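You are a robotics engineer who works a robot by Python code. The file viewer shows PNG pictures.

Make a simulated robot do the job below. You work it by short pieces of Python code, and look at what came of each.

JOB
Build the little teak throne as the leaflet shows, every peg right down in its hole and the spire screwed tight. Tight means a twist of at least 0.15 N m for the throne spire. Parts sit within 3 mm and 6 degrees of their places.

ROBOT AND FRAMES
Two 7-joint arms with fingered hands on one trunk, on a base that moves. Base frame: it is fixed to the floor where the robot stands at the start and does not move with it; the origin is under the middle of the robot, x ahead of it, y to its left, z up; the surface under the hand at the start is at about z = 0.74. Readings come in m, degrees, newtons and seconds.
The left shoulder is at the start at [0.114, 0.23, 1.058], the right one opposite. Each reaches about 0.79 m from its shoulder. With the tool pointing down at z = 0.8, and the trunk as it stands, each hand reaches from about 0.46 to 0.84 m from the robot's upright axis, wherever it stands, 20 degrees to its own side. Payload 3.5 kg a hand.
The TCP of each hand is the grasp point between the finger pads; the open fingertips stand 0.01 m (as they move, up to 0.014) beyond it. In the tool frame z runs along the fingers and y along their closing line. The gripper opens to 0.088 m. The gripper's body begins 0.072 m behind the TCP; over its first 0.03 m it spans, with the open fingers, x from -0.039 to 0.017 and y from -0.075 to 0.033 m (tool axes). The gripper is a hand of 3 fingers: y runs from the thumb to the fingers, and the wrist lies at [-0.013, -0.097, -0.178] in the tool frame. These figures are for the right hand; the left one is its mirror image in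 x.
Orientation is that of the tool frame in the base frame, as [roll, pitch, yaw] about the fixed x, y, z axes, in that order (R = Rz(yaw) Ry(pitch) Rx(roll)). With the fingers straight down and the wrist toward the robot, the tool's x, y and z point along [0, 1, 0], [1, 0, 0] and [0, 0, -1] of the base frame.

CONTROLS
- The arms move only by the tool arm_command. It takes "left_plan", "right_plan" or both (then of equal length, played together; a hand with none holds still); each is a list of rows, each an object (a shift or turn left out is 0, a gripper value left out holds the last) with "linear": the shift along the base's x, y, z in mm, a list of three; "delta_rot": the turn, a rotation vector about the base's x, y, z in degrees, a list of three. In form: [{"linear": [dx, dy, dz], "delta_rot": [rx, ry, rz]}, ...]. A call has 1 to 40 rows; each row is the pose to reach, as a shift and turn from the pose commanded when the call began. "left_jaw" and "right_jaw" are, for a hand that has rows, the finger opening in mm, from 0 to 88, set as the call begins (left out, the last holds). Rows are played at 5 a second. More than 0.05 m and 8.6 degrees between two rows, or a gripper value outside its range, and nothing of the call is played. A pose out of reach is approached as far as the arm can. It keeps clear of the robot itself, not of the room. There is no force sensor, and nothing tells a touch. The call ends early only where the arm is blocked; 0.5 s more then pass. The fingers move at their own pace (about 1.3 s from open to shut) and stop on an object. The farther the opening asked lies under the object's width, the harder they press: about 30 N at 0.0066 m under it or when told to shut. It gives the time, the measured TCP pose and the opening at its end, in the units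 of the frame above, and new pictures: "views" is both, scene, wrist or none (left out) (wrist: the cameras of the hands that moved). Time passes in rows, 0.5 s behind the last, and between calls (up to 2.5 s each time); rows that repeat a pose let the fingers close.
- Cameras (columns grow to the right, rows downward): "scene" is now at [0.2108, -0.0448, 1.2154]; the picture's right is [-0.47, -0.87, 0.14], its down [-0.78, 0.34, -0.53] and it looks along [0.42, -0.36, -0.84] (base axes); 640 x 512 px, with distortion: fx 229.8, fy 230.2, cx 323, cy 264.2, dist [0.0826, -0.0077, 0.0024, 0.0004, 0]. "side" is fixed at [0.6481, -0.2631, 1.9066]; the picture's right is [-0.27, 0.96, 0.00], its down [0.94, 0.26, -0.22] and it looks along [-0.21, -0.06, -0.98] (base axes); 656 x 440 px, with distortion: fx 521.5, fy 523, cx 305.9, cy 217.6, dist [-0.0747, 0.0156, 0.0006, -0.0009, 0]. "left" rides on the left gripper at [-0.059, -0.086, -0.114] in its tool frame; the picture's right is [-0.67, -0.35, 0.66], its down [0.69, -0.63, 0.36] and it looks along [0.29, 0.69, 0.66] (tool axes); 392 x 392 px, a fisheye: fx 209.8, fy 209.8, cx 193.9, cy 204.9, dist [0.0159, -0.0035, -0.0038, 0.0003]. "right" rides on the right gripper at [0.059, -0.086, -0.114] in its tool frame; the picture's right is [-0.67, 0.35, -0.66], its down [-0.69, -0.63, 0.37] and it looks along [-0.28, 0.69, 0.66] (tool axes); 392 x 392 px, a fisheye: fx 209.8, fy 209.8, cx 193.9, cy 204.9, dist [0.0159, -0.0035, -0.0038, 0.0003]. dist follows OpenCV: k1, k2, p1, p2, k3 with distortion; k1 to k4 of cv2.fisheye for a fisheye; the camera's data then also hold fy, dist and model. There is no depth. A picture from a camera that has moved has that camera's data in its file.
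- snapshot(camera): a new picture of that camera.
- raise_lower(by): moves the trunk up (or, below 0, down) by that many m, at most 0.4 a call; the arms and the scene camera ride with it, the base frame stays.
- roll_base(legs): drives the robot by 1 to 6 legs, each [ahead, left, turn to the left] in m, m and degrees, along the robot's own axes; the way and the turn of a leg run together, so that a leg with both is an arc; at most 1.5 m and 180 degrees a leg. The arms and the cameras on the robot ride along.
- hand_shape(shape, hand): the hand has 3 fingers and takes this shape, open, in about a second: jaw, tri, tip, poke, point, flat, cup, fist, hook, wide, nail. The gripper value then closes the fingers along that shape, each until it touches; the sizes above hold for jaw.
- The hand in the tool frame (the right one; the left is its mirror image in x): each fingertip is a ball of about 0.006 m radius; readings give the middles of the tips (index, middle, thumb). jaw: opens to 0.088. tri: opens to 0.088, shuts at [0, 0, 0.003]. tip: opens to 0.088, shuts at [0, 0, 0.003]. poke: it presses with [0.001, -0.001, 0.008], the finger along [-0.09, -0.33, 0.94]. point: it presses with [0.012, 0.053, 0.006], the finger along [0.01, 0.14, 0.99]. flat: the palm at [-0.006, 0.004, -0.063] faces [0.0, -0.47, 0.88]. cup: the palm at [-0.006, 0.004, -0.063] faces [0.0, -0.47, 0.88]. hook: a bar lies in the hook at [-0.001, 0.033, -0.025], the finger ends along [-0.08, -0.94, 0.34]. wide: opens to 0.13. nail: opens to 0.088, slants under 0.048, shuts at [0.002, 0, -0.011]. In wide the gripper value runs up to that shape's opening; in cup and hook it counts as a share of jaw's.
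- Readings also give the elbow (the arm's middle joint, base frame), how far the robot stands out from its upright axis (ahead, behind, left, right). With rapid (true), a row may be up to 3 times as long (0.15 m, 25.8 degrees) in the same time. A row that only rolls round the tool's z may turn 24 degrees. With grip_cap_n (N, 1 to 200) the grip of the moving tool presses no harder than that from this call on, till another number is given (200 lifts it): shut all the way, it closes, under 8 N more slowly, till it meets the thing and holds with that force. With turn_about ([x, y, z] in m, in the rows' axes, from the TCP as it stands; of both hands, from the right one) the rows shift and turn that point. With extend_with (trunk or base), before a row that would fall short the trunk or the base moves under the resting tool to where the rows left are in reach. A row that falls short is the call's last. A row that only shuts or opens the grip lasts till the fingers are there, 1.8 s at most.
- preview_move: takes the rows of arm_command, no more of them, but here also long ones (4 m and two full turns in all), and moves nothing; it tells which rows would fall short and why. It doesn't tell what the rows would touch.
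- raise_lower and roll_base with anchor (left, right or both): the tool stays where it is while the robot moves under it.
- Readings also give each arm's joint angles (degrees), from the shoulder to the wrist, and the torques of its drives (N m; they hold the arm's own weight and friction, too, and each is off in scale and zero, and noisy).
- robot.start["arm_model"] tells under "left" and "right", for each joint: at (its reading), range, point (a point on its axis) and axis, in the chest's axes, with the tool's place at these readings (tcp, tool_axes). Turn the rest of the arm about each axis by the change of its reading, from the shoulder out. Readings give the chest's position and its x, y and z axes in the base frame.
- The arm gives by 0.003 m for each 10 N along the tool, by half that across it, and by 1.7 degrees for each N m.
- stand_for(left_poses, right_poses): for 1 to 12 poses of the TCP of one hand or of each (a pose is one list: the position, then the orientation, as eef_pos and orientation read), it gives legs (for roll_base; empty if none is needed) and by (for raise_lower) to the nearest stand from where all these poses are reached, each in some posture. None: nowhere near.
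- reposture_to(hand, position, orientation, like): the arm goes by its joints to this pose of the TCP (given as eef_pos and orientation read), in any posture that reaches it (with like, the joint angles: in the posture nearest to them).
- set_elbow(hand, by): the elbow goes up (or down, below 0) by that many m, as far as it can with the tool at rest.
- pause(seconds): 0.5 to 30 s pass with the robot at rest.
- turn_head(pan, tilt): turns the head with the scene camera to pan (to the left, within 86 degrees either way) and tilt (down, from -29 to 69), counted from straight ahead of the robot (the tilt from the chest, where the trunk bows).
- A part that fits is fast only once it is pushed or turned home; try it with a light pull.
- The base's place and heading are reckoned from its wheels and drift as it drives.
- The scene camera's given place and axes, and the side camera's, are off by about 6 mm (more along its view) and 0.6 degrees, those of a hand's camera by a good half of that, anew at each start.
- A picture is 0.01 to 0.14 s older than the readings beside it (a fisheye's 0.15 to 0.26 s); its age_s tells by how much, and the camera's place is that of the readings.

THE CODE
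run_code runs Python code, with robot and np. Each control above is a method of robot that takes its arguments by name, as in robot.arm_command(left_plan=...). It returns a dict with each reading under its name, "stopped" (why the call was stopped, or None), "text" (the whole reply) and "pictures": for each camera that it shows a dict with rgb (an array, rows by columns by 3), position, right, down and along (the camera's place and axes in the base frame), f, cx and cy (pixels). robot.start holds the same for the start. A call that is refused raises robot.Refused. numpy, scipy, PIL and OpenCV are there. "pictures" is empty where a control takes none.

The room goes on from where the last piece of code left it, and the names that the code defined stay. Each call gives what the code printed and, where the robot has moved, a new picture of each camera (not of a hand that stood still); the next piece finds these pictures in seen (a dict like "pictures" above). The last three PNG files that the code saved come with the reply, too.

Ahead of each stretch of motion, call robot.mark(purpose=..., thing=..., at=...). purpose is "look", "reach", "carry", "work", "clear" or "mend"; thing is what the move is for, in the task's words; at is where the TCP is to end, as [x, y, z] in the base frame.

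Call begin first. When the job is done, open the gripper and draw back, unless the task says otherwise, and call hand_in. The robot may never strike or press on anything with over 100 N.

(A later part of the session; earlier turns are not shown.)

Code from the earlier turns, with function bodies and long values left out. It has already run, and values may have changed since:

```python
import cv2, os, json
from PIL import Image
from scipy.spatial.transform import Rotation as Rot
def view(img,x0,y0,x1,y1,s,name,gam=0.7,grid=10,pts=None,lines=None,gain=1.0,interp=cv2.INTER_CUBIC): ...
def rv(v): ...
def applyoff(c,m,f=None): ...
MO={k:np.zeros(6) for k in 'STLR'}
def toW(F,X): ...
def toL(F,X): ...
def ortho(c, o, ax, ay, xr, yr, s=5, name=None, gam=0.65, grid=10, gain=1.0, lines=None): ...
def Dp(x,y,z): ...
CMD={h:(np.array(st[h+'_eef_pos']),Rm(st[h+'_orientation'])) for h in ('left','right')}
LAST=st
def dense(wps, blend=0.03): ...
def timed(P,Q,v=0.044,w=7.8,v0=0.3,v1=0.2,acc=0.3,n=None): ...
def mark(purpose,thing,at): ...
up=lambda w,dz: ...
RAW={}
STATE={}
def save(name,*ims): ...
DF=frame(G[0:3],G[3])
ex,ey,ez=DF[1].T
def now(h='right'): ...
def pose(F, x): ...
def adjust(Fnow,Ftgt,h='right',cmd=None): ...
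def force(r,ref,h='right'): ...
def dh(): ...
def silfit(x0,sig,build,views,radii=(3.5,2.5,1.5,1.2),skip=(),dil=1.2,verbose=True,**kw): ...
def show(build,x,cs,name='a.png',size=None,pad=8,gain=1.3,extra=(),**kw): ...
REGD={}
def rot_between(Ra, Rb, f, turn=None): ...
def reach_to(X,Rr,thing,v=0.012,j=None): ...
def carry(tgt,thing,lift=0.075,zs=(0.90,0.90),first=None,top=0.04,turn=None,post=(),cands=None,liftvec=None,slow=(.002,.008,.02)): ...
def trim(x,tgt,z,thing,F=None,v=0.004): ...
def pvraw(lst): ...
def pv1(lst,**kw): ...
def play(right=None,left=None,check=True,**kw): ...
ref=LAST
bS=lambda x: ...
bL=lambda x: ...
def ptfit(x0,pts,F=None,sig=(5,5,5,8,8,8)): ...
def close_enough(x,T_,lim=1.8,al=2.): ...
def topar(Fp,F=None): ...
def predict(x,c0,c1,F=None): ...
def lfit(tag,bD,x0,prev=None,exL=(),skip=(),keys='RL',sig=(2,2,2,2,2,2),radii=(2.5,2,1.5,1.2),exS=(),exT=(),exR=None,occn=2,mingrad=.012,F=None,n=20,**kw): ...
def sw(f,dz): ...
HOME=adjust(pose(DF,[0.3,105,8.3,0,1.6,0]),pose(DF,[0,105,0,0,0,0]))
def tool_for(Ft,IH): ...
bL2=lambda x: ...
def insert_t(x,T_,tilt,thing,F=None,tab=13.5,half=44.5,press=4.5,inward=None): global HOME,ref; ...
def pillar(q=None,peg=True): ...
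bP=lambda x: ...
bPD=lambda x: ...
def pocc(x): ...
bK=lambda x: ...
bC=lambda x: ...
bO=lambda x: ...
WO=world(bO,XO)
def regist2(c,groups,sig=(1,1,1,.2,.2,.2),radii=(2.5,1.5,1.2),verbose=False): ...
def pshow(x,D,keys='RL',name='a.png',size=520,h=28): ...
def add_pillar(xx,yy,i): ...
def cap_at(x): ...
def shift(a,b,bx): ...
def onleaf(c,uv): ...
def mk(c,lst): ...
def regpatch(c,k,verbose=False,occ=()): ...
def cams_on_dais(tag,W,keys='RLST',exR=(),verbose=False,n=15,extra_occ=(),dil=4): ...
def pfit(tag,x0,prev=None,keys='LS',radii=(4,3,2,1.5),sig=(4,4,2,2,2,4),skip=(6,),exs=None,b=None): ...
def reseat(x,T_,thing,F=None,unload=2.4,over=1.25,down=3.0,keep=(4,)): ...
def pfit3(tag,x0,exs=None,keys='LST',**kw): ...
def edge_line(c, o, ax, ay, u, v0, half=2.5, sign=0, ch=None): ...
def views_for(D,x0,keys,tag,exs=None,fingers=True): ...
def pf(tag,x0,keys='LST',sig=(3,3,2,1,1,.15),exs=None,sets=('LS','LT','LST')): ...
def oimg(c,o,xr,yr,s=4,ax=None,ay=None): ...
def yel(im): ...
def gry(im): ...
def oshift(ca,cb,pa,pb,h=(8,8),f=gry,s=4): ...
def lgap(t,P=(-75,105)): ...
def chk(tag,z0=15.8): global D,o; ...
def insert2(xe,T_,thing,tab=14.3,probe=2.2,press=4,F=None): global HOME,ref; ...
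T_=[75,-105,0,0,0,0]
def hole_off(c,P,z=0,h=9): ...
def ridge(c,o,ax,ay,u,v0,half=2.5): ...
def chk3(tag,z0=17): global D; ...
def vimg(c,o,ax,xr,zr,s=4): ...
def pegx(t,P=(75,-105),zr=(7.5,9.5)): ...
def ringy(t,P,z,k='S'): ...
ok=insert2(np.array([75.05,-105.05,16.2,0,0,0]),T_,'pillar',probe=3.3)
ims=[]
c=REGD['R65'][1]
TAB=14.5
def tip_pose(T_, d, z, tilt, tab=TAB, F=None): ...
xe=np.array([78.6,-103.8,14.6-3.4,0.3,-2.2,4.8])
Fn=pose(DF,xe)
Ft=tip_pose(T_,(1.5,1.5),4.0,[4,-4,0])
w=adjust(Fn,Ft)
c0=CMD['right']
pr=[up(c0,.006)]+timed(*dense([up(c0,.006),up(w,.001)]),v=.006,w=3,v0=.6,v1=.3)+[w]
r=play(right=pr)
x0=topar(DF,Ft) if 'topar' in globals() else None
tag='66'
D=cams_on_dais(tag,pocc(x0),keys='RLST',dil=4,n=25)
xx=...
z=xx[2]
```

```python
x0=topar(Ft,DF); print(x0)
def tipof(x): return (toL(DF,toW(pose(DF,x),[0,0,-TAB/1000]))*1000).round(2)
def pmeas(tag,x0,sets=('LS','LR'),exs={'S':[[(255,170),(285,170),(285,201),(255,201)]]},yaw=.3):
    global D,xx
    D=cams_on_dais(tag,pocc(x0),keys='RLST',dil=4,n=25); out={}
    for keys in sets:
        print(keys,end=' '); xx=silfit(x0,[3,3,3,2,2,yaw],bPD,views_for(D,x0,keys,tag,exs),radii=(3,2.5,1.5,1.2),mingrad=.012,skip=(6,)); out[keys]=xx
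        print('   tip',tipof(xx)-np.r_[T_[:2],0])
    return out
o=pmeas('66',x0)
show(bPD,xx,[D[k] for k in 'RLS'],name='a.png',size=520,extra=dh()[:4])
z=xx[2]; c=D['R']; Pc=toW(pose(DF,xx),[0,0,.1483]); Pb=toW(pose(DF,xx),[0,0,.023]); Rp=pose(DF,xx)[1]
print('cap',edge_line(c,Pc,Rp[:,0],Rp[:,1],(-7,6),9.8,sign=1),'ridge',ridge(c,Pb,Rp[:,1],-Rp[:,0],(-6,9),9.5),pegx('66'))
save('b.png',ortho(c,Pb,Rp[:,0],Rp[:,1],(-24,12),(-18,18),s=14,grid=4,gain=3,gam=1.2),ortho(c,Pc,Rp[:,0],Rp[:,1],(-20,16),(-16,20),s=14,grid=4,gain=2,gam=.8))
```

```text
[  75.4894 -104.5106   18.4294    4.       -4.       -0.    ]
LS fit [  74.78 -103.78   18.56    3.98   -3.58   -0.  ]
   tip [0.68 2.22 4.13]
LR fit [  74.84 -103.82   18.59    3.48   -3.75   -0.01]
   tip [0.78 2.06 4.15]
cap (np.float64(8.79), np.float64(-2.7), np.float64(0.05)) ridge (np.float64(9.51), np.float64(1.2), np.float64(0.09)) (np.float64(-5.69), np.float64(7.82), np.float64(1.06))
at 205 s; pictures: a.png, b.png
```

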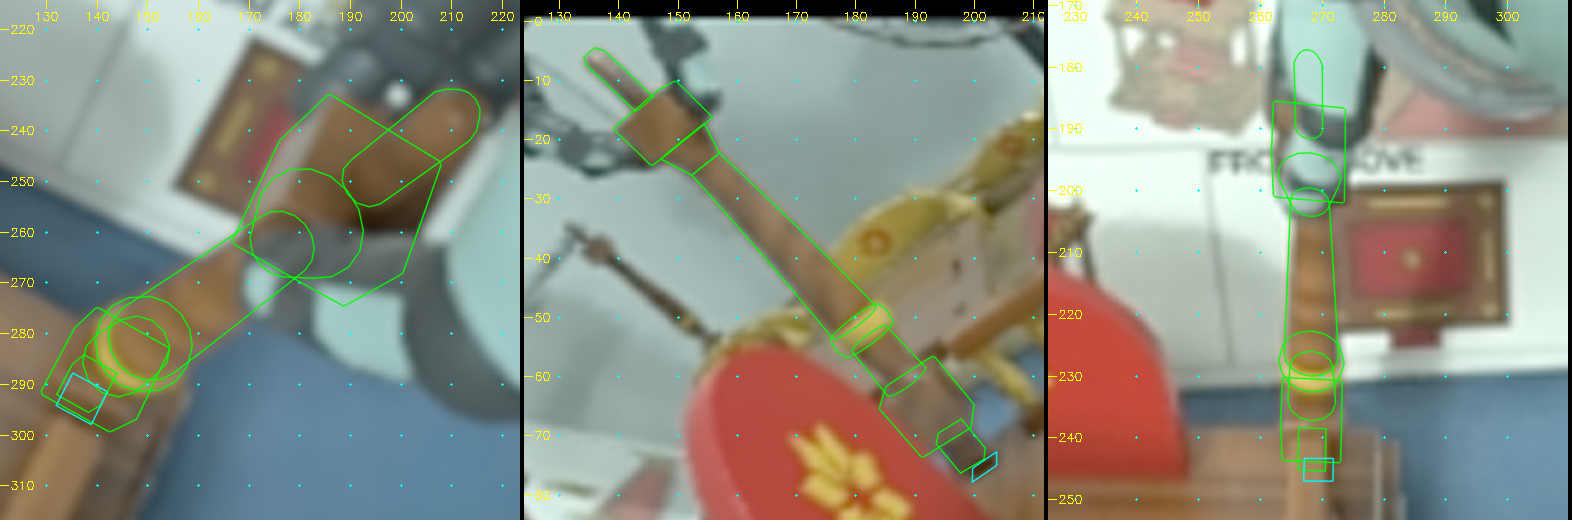

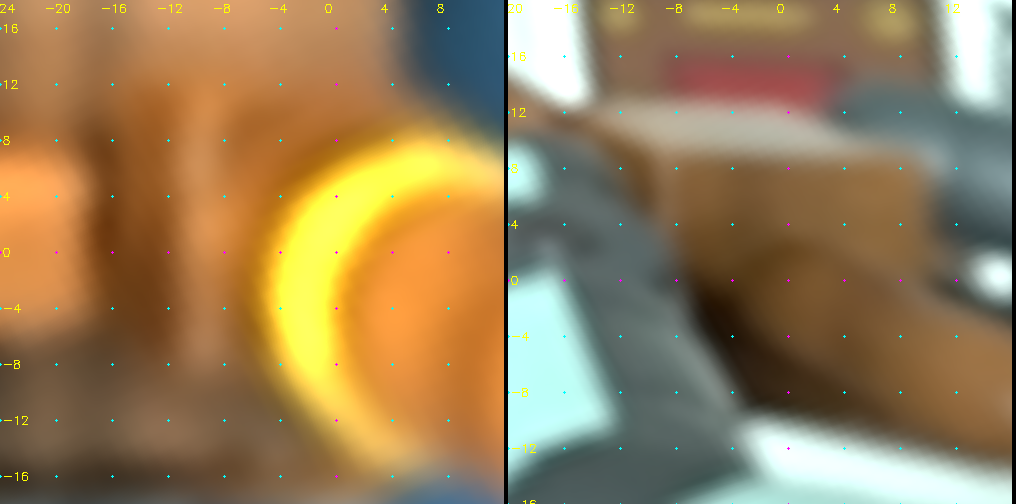

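```python
def slide_in(xe,T_,tilt,thing,tab=TAB,press=4,F=None,lead=1.5,over=1.4):
    global HOME,ref,FN_,CM_
    F=F or DF; Fn=pose(F,xe); FN_=Fn; CM_=CMD['right']; tilt=np.array(tilt,float); s=np.array([-np.sign(tilt[1]),np.sign(tilt[0])])
    HOME=adjust(Fn,pose(F,T_)); ref=LAST; z0=(toL(F,toW(Fn,[0,0,-tab/1000]))*1000)[2]-T_[2]
    seq=[(lead,z,1) for z in (6,3.5,1.5) if z<z0-1]+[(lead,0,1),(lead*.6,-.9,1),(0,-1.4,1),(-over*.55,-1.9,1),(-over,-2.6,.9),(-over*.9,-3.6,.6)]
    mark('carry',thing,HOME[0]); r=play(right=[adjust(Fn,tip_pose(T_,s*d,z,tilt*f,tab,F)) for d,z,f in seq]); Fz=force(r,ref); print('probe F',Fz)
    if Fz[2]<-3.2: print('BLOCKED'); return False
    seq=[(-over*.5,-5.2,.25),(-.2,-8,0),(0,-11.5,0),(0,-tab,0),(0,-tab-press*.6,0),(0,-tab-press,0)]
    mark('work',thing,HOME[0]); r=play(right=[adjust(Fn,tip_pose(T_,s*d,z,tilt*f,tab,F),cmd=CM_) for d,z,f in seq]); print('press F',force(r,ref)); return True
xe=np.array([75.4,-103.9,18.55,3.75,-3.65,-0.3])
ok=slide_in(xe,T_,[4,-4,0],'pillar'); print(ok,now()[0])
tag='67'; x0=np.array(T_,float)+([0,0,0,0,0,0] if ok else [0,0,14,2.4,-2.4,0]); o=pmeas(tag,x0,exs={'S':[[(255,170),(285,170),(285,206),(255,206)]]})
save('b.png',ortho(D['S'],Dp(75,-105,0),-ey,[0,0,1],(-25,25),(-8,65),s=8,grid=5,gain=1.6),ortho(D['L'],Dp(75,-105,0),ex,[0,0,1],(-20,20),(-8,65),s=8,grid=5,gain=2))
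```

```text
t=206.4 right pos [ 0.5159 -0.1399  0.937 ] err [-2.3  1.   6.8] rot [-0.11 -0.17 -0.09] w 14.5 tq [6.96, 1.26, 3.04, -1.27, 0.23, 0.26, -0.13] stop None
probe F [ 0.82 -0.81 -6.61  0.25  0.16  0.2 ]
BLOCKED
False [ 0.5166 -0.1381  0.9361]
LS fit [  72.91 -102.84   14.92    4.05   -0.58   -0.03]
   tip [-1.94  3.18  0.46]
LR fit [  74.17 -106.91   14.04    2.1    -1.2    -0.07]
   tip [-0.52 -1.37 -0.45]
at 206 s; pictures: scene, right, side, b.png
```

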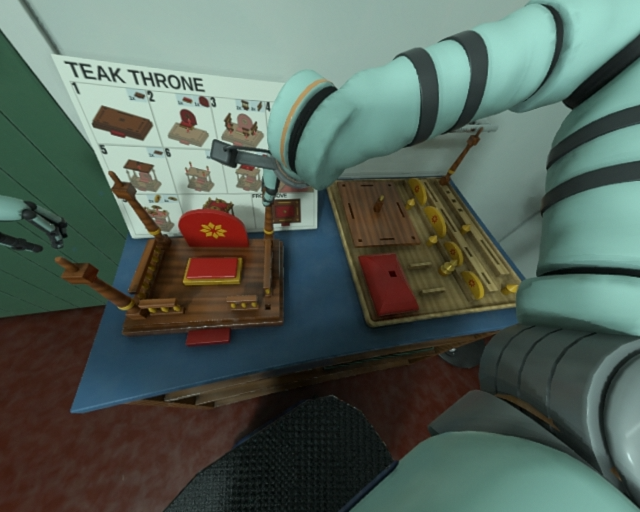

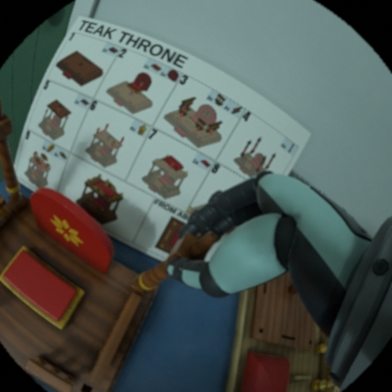

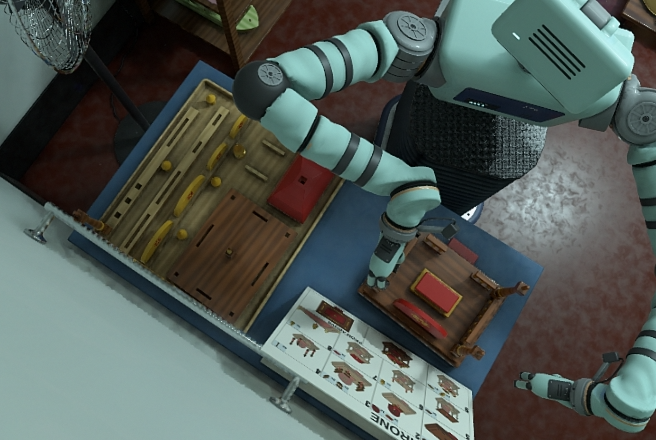

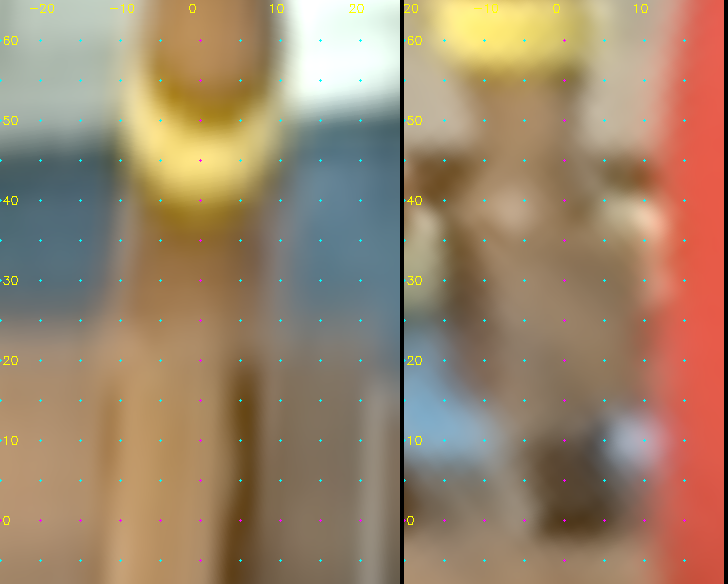

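```python
ims=[];im2=[];im3=[]
for t in ('64','66','67'):
    c=REGD['R'+t][1]
    ims.append(ortho(c,Dp(75,-105,38),ex,ey,(-35,15),(-25,25),s=10,grid=5,gain=3,gam=1.2))
    im2.append(ortho(REGD['S'+t][1],Dp(75,-105,0),-ey,[0,0,1],(-30,30),(-8,130),s=6,grid=10,gain=1.8))
    im3.append(ortho(REGD['L'+t][1],Dp(75,-105,0),ex,[0,0,1],(-20,20),(-8,45),s=12,grid=4,gain=2.5,gam=.8))
save('a.png',*ims); save('b.png',*im2); save('c.png',*im3)
print(LAST['right_fingertips'])
```

```text
[[0.0057, 0.0132, 0.0026], [-0.0094, 0.0132, 0.003], [0.0026, -0.014, 0.0035]]
at 206 s; pictures: a.png, b.png, c.png
```

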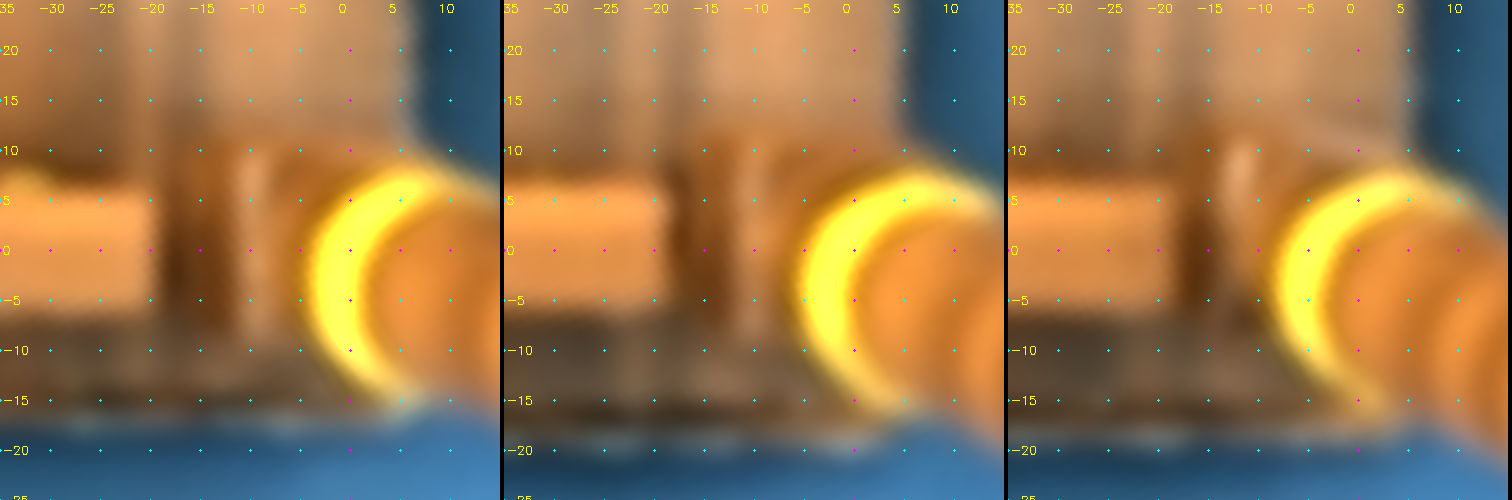

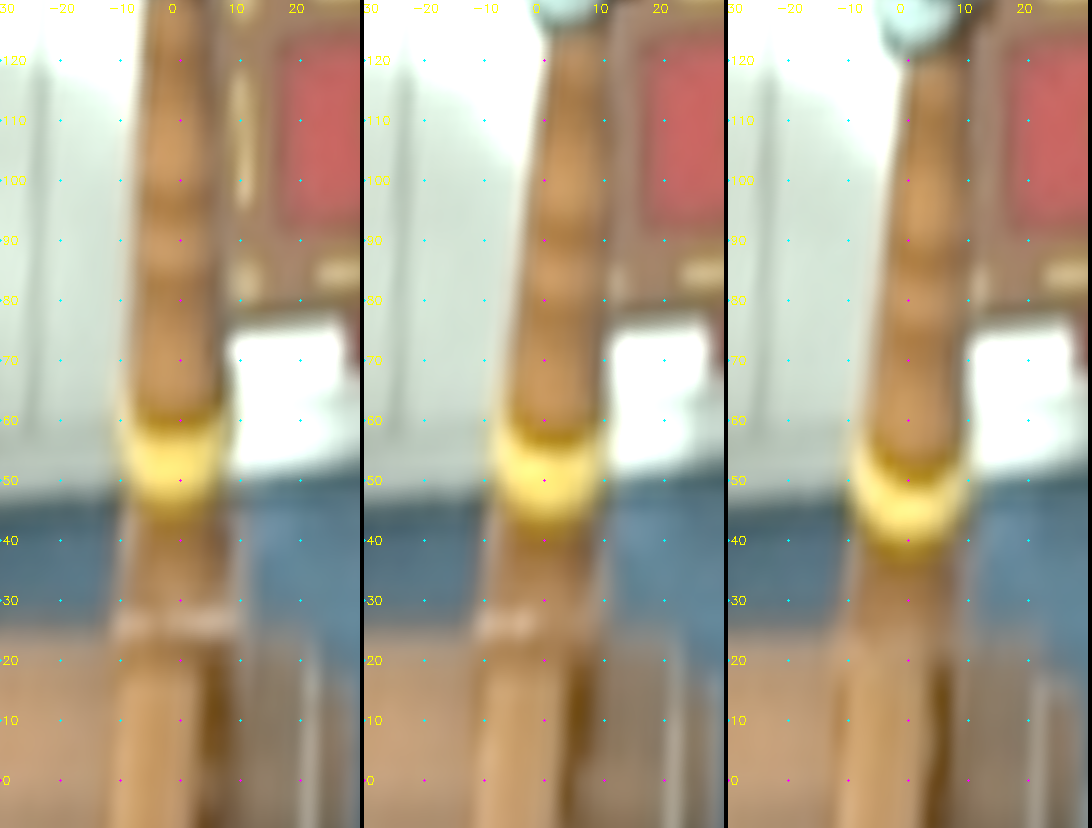

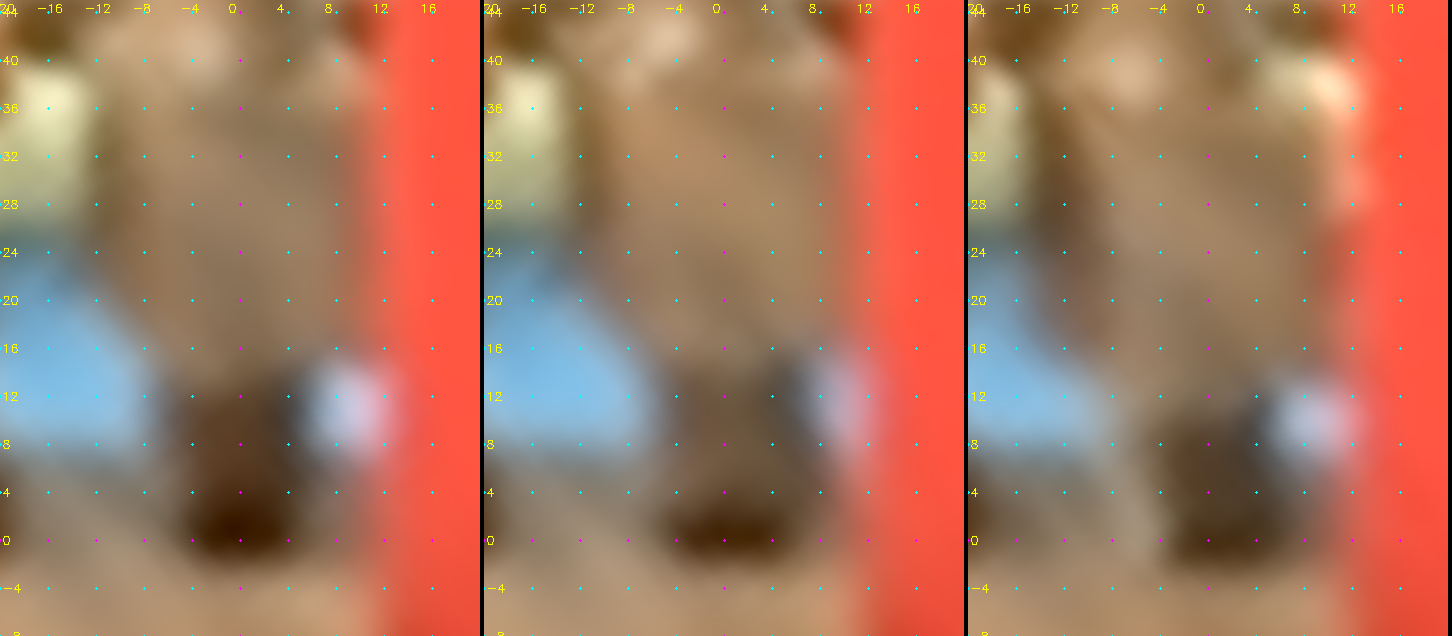

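```python
ims=[view(RAW['R'+t].img,160,222,220,282,8.5,None,gam=.7,gain=1.6) for t in ('64','66','67')]
save('a.png',*ims)
ims=[view(RAW['R'+t].img,120,265,170,315,10,None,gam=1.1,gain=2.8) for t in ('64','66','67')]
save('b.png',*ims)
c=REGD['R67'][1]
save('c.png',ortho(c,Dp(75-8,-105-8,163),ex,ey,(-20,20),(-20,20),s=14,grid=4,gain=2,gam=.8))
```

```text
at 206 s; pictures: a.png, b.png, c.png
```

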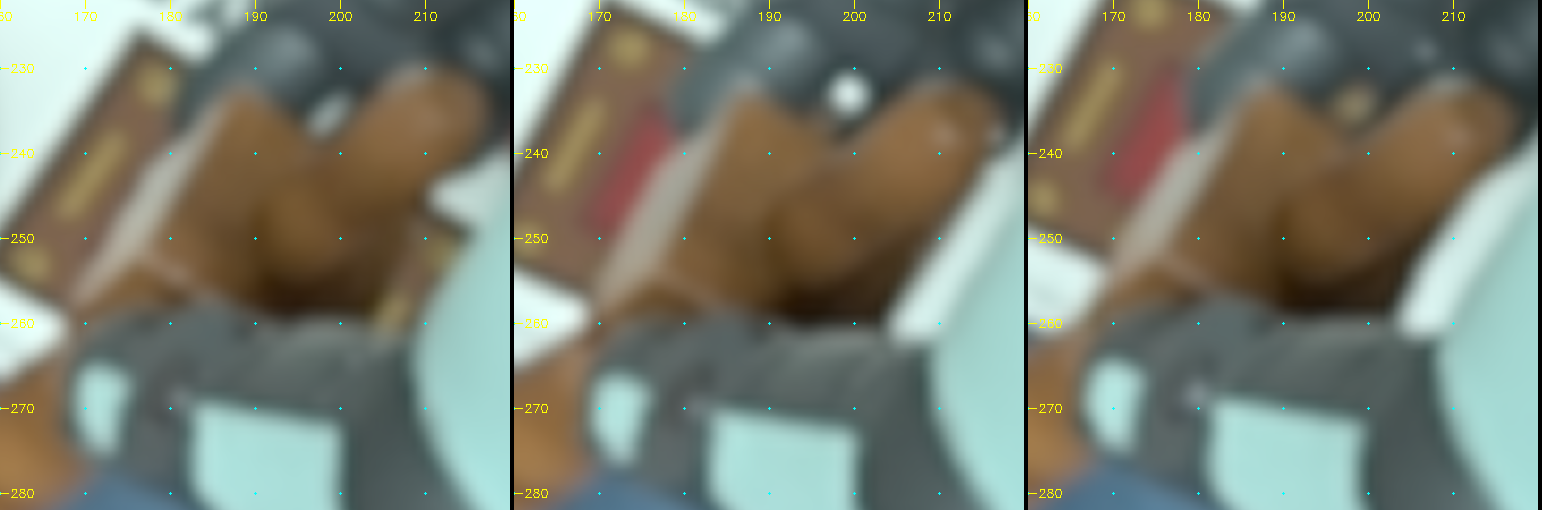

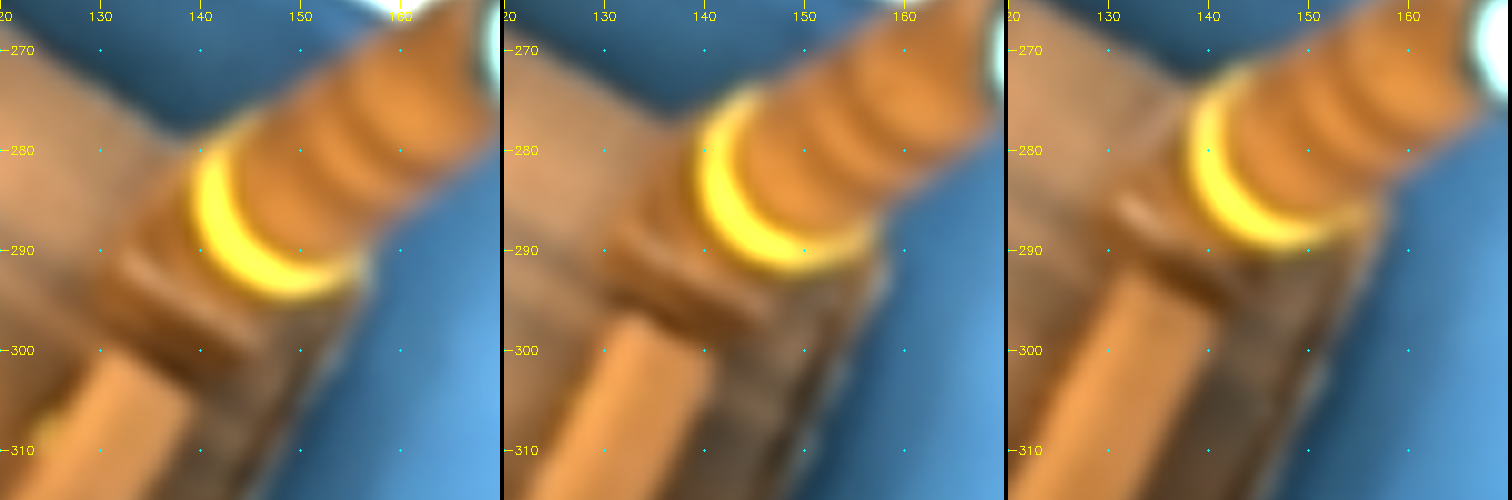

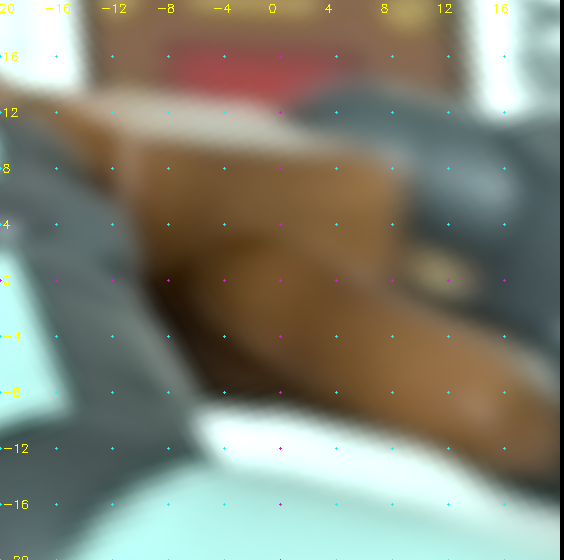

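```python
x0=topar(tip_pose(T_,(0.15,3.1),0,[4.05,-3.4,-4.5]),DF); print(x0)
o=pmeas('67',x0,sets=('LS','LR','LSR'),exs={'S':[[(255,170),(285,170),(285,206),(255,206)]]})
show(bPD,xx,[D[k] for k in 'RLS'],name='a.png',size=520,extra=dh()[:4])
c=D['R']; Pc=toW(pose(DF,xx),[0,0,.1483]); Pb=toW(pose(DF,xx),[0,0,.023]); Rp=pose(DF,xx)[1]
print('cap',edge_line(c,Pc,Rp[:,0],Rp[:,1],(-7,6),9.5,sign=1),edge_line(c,Pc,Rp[:,0],Rp[:,1],(-3,4),-9.5,sign=-1),'ridge',ridge(c,Pb,Rp[:,1],-Rp[:,0],(-2,9),9.5))
```

```text
[  74.2515 -102.8887   14.4383    4.05     -3.4      -4.5   ]
LS fit [  73.14 -103.02   15.18    4.17   -3.17   -4.47]
   tip [-1.02  3.    0.74]
LR fit [  73.69 -105.06   14.92    2.86   -3.58   -4.51]
   tip [-0.37  0.62  0.46]
LSR fit [  73.26 -103.6    14.99    3.52   -3.36   -4.47]
   tip [-0.86  2.25  0.54]
cap (np.float64(8.79), np.float64(-1.5), np.float64(0.04)) (np.float64(-9.22), np.float64(-15.1), np.float64(0.57)) ridge (np.float64(8.52), np.float64(6.1), np.float64(0.25))
at 206 s; pictures: a.png
```

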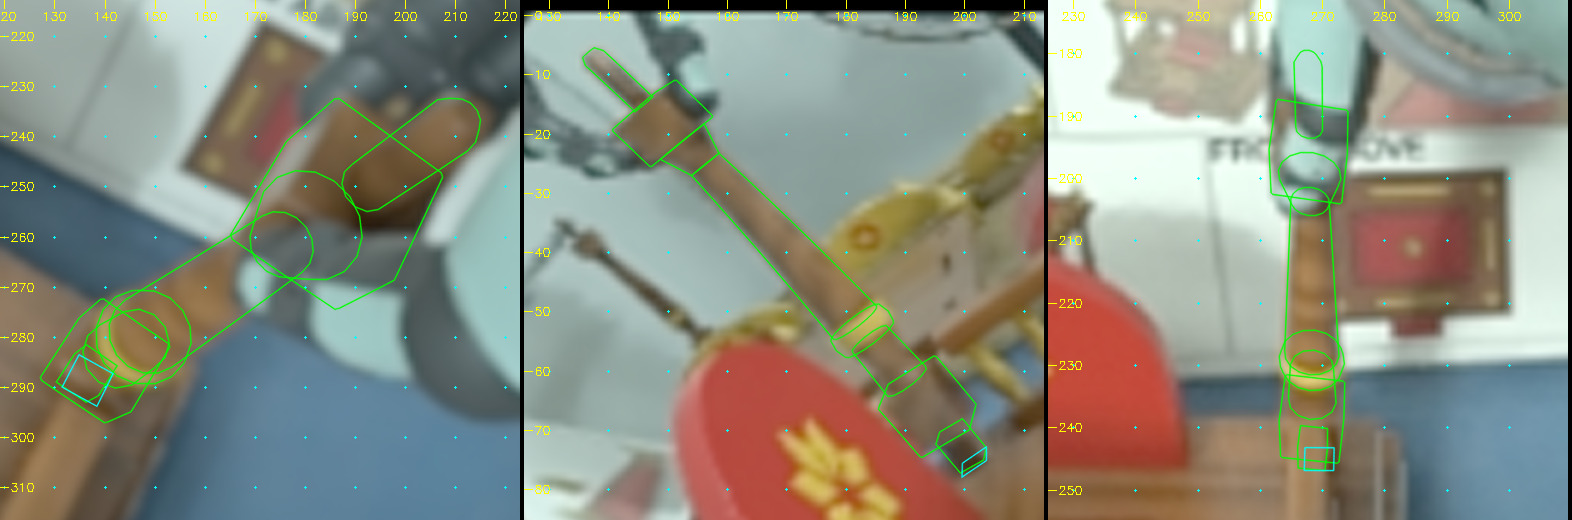

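```python
c0=CMD['right']; Pt=Dp(75,-105,0); ax=np.array([0,0,1.])+(-ex*np.tan(np.radians(3.3))-ey*np.tan(np.radians(3.3))); ax/=np.linalg.norm(ax)
def about(c,P,axis,deg): 
    Rr=Rot.from_rotvec(np.array(axis)*deg,degrees=True).as_matrix(); return (P+Rr@(c[0]-P),Rr@c[1])
mark('mend','pillar',c0[0]+[0,0,.004])
r=play(right=[up(about(c0,Pt,ax,a),z) for a,z in ((.5,.002),(1.5,.003),(2.5,.0037))]); print(force(r,ref),now()[0],LAST['right_fingertips'])
def look3(tag,x0):
    global o
    o=pmeas(tag,x0,sets=('LS','LR'),exs={'S':[[(255,170),(285,170),(285,206),(255,206)]]})
    c=D['R']; Pc=toW(pose(DF,xx),[0,0,.1483]); Pb=toW(pose(DF,xx),[0,0,.023]); Rp=pose(DF,xx)[1]
    print('cap',edge_line(c,Pc,Rp[:,0],Rp[:,1],(-7,6),9.5,sign=1),'ridge',ridge(c,Pb,Rp[:,1],-Rp[:,0],(-5,8),9.5),'L near edge',edge_line(D['L'],Dp(75,-105,0),ex,np.array([0,0,1.]),(-1.5,3),-2.2,sign=-1),pegx(tag))
    save('a.png',ortho(c,Dp(75,-105,38),ex,ey,(-35,15),(-25,25),s=10,grid=5,gain=3,gam=1.2),ortho(D['S'],Dp(75,-105,0),-ey,[0,0,1],(-30,30),(-8,75),s=6,grid=10,gain=1.8),ortho(D['L'],Dp(75,-105,0),ex,[0,0,1],(-20,20),(-8,34),s=12,grid=4,gain=2.5,gam=.8))
for t in ('60','64','66','67'): print(t,edge_line(REGD['L'+t][1],Dp(75,-105,0),ex,np.array([0,0,1.]),(-1.5,3),-2.2,sign=-1))
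look3('68',topar(tip_pose(T_,(0,1),0,[3,-2.7,-1]),DF))
```

```text
t=207.5 right pos [ 0.5179 -0.1406  0.9364] err [-0.3  0.1  2.5] rot [-0.08 -0.23 -0.04] w 13.9 tq [9.27, 1.76, 4.54, -1.53, -0.25, 0.05, -0.01] stop None
[-0.69 -0.78 -1.62  0.21 -0.01  0.09] [ 0.5174 -0.1392  0.9359] [[0.0044, 0.0129, 0.0029], [-0.0094, 0.0132, 0.003], [0.0016, -0.0141, 0.0027]]
60 (np.float64(-1.93), np.float64(-4.6), np.float64(0.04))
64 (np.float64(-1.72), np.float64(-2.4), np.float64(0.03))
66 (np.float64(-1.63), np.float64(-2.4), np.float64(0.06))
67 (np.float64(-2.24), np.float64(-1.1), np.float64(0.04))
LS fit [  72.49 -102.77   15.38    4.56   -2.17   -1.  ]
   tip [-1.95  3.37  0.94]
LR fit [  72.48 -103.01   15.19    3.78   -2.38   -1.  ]
   tip [-1.91  2.95  0.74]
cap (np.float64(8.94), np.float64(-5.0), np.float64(0.04)) ridge (np.float64(8.28), np.float64(0.0), np.float64(0.18)) L near edge (np.float64(-1.93), np.float64(-0.1), np.float64(0.04)) (np.float64(-8.17), np.float64(5.36), np.float64(-1.41))
at 207 s; pictures: scene, side, a.png
```

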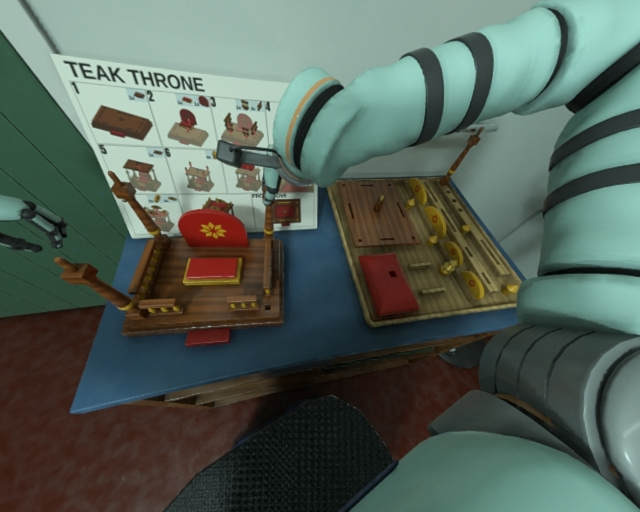

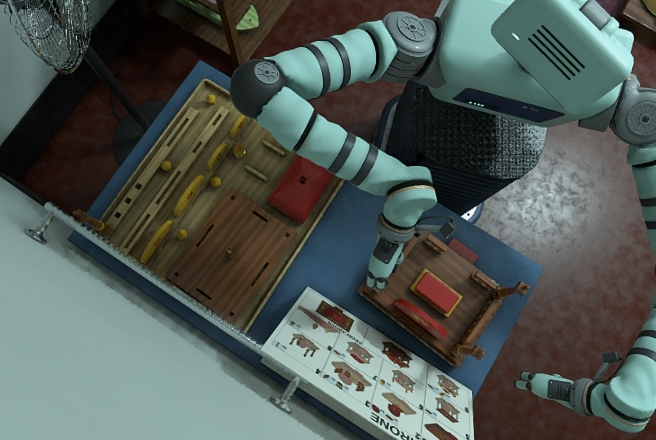

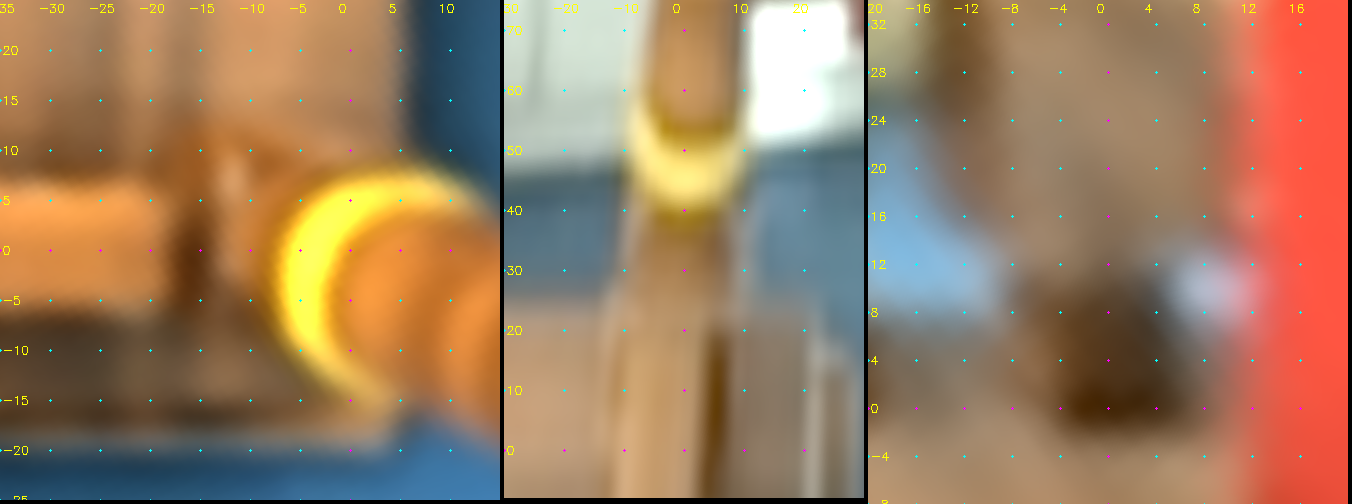

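```python
lst=[]
for k,c in RAW.items():
    if k[0]=='R':
        p=toL(DF,c.p)*1000; m=c.proj(Dp(75,-105,0))[0]
        if np.linalg.norm(p-[75,-105,0])<420 and np.linalg.norm(m-196)<200: lst.append(k); print(k,p.round(0),m.round(0),k in REGD)
ims=[]
for k in lst:
    c=REGD[k][1] if k in REGD else applyoff(RAW[k],MO['R'])
    im=ortho(c,Dp(75,-105,0),ex,ey,(-45,35),(-40,40),s=3,grid=0,gain=2); cv2.putText(im,k,(5,15),0,.6,(0,255,0),2); ims.append(im)
while len(ims)%6: ims.append(ims[0]*0)
Image.fromarray(np.vstack([np.hstack(ims[i:i+6]) for i in range(0,len(ims),6)])).save('a.png')
```

```text
R4 [-80.  70. 143.] [255. 264.] False
R5 [-80.  77. 130.] [258. 266.] False
R6 [-80.  75. 122.] [263. 264.] False
R7 [-80.  75. 127.] [261. 264.] False
R8 [-80.  76. 122.] [264. 264.] False
R9 [-79.  75. 126.] [261. 264.] False
R12 [-10.  62. 222.] [192. 312.] False
R13 [-19.  50. 212.] [186. 325.] True
R14 [-23.  53. 210.] [187. 323.] True
R15 [-21.  55. 214.] [185. 320.] True
R16 [-21.  56. 208.] [189. 319.] True
R17 [-19.  56. 197.] [195. 321.] True
R18 [-18.  57. 197.] [196. 322.] True
R19 [-18.  55. 197.] [194. 320.] True
R22 [-156.  123.  178.] [261. 249.] True
R23 [-156.  124.  159.] [272. 247.] True
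R25 [-160.   -4.  179.] [215. 196.] True
R26 [-164.  -11.  173.] [219. 203.] True
R27 [-158.   -6.  158.] [231. 194.] True
R36 [ -13. -188.  189.] [197. 297.] True
R37 [ -14. -194.  182.] [200. 297.] True
R38 [ -10. -195.  164.] [213. 294.] True
R41 [ -8. 165. 277.] [210. 339.] True
R42 [ -9. 173. 272.] [216. 333.] True
R43 [-10. 170. 255.] [224. 336.] True
R60 [-13. -74. 291.] [137. 288.] True
R61 [-13. -77. 280.] [135. 290.] True
R62 [-13. -76. 279.] [134. 290.] True
R63 [-13. -76. 278.] [135. 290.] True
R64 [-14. -75. 281.] [135. 290.] True
R65 [-16. -73. 277.] [137. 289.] True
R66 [-24. -85. 281.] [137. 288.] True
R67 [-22. -83. 279.] [137. 284.] True
R68 [-22. -88. 279.] [136. 284.] True
at 207 s; pictures: a.png
```

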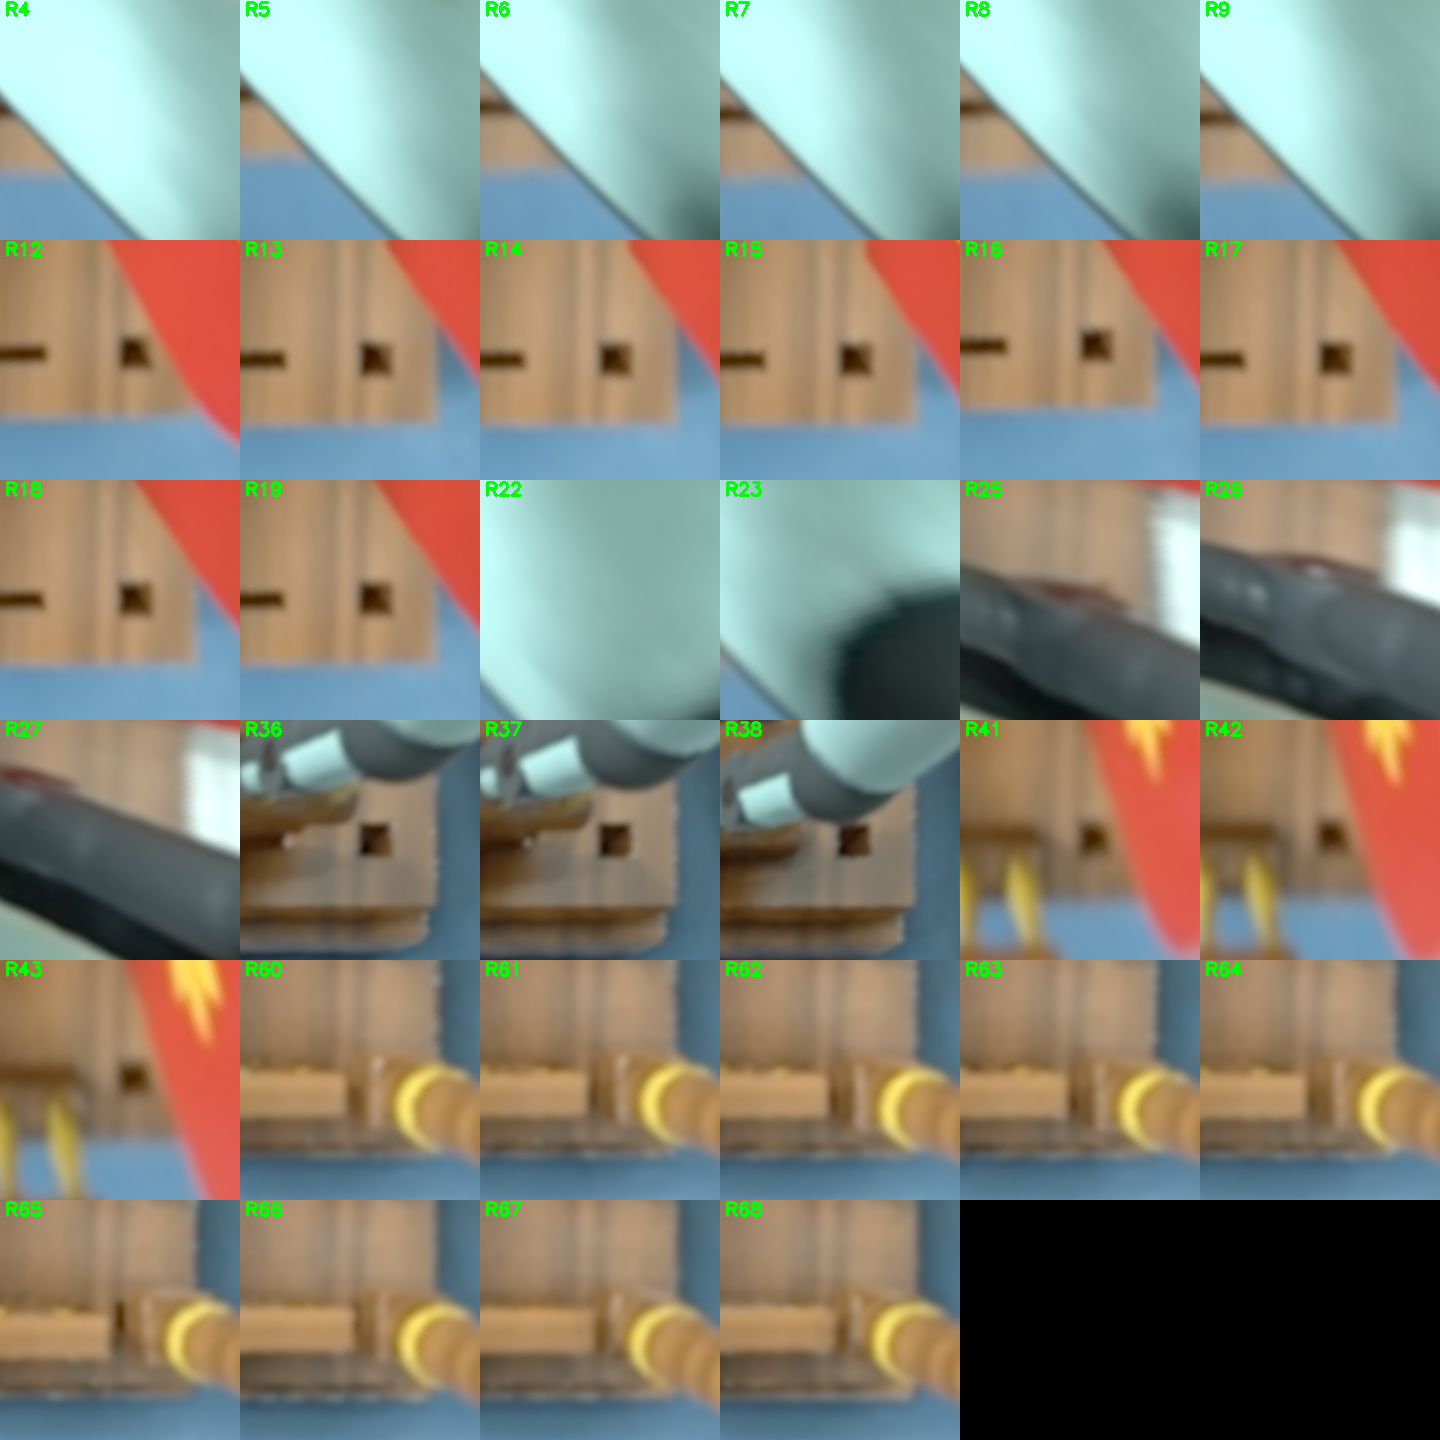

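```python
import matplotlib; matplotlib.use('Agg'); import matplotlib.pyplot as plt
fig,axs=plt.subplots(2,2,figsize=(16,10))
for k in ('R36','R37','R38','R14','R18'):
    c=REGD[k][1]; print(k,hole_off(c,(75,-105)))
    if k<'R2': axs[0,1].plot(np.arange(-30,30,.25),oimg(c,Dp(75,-105,0),(-30,30),(-18,-8)).mean((0,2)),label=k)
    else:
        axs[0,0].plot(np.arange(-45,10,.25),oimg(c,Dp(75,-105,0),(-3,3),(-45,10)).mean((1,2)),label=k)
        axs[0,1].plot(np.arange(-30,30,.25),oimg(c,Dp(75,-105,0),(-30,30),(-18,-8)).mean((0,2)),label=k)
for t in ('60','61','62','63','64','65','66','68'):
    c=REGD['R'+t][1]
    axs[1,0].plot(np.arange(-45,10,.25),oimg(c,Dp(75,-105,0),(-40,-15),(-45,10)).mean((1,2)),label=t)
    axs[1,1].plot(np.arange(-30,30,.25),oimg(c,Dp(75,-105,0),(-30,30),(16,30)).mean((0,2)),label=t)
for a in axs.ravel(): a.legend(); a.grid(True); a.xaxis.set_major_locator(matplotlib.ticker.MultipleLocator(5))
plt.tight_layout(); plt.savefig('a.png',dpi=90); plt.close()
for w_ in WO: q=toL(DF,w_)*1000; print(q.min(0).round(1),q.max(0).round(1))
```

```text
Traceback (most recent call last):
  File "code130", line 1, in <module>
    import matplotlib; matplotlib.use('Agg'); import matplotlib.pyplot as plt
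    ^^^^^^^^^^^^^^^^^
ModuleNotFoundError: No module named 'matplotlib'
at 207 s; pictures: none, as the robot has not moved
```

```python
def plot(series,W=760,H=420,step=5):
    im=np.full((H,W,3),255,np.uint8); xs=np.concatenate([s[1] for s in series]); ys=np.concatenate([s[2] for s in series]); x0_,x1_=xs.min(),xs.max(); y0_,y1_=ys.min(),ys.max()
    X=lambda x:(x-x0_)/(x1_-x0_)*(W-20)+10; Y=lambda y:H-20-(y-y0_)/(y1_-y0_)*(H-30)
    for g in range(int(np.ceil(x0_)),int(x1_)+1):
        cv2.line(im,(int(X(g)),0),(int(X(g)),H-20),(170,170,170) if g%step==0 else (235,235,235),1)
        if g%step==0: cv2.putText(im,str(g),(int(X(g))-12,H-5),0,.45,(0,0,0),1)
    cols=[(255,0,0),(0,160,0),(0,0,255),(200,120,0),(160,0,160),(0,160,160),(0,0,0),(130,130,130),(255,100,180)]
    for i,(n,x_,y_) in enumerate(series):
        cv2.polylines(im,[(np.c_[X(x_),Y(y_)]*16).astype(np.int32)],False,cols[i%9],1,cv2.LINE_AA,4); cv2.putText(im,n,(15,18+i*15),0,.45,cols[i%9],1)
    return im
A=[];B=[];C_=[];E_=[]
for k in ('R36','R37','R38','R14','R18'):
    c=REGD[k][1]; print(k,hole_off(c,(75,-105)))
    B.append((k,np.arange(-30,30,.25),oimg(c,Dp(75,-105,0),(-30,30),(-18,-8)).mean((0,2))))
    A.append((k,np.arange(-45,10,.25),oimg(c,Dp(75,-105,0),(-3,3),(-45,10)).mean((1,2))))
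for t in ('60','61','62','63','64','65','66','68'):
    c=REGD['R'+t][1]
    C_.append((t,np.arange(-45,10,.25),oimg(c,Dp(75,-105,0),(-40,-15),(-45,10)).mean((1,2))))
    E_.append((t,np.arange(-30,30,.25),oimg(c,Dp(75,-105,0),(-30,30),(16,30)).mean((0,2))))
Image.fromarray(np.vstack([np.hstack([plot(A),plot(B)]),np.hstack([plot(C_),plot(E_)])])).save('a.png')
for w_ in WO: q=toL(DF,w_)*1000; print(q.min(0).round(1),q.max(0).round(1))
```

```text
R36 [-0.79  0.05]
R37 [-0.83 -0.  ]
R38 [-1.57  1.36]
R14 [-0.43  0.19]
R18 [-0.39  0.29]
[ -95.2 -127.7  -16.5] [ 95.5 126.9   0. ]
[-101.4 -134.7  -39.1] [101.6 133.9 -16.5]
at 207 s; pictures: a.png
```

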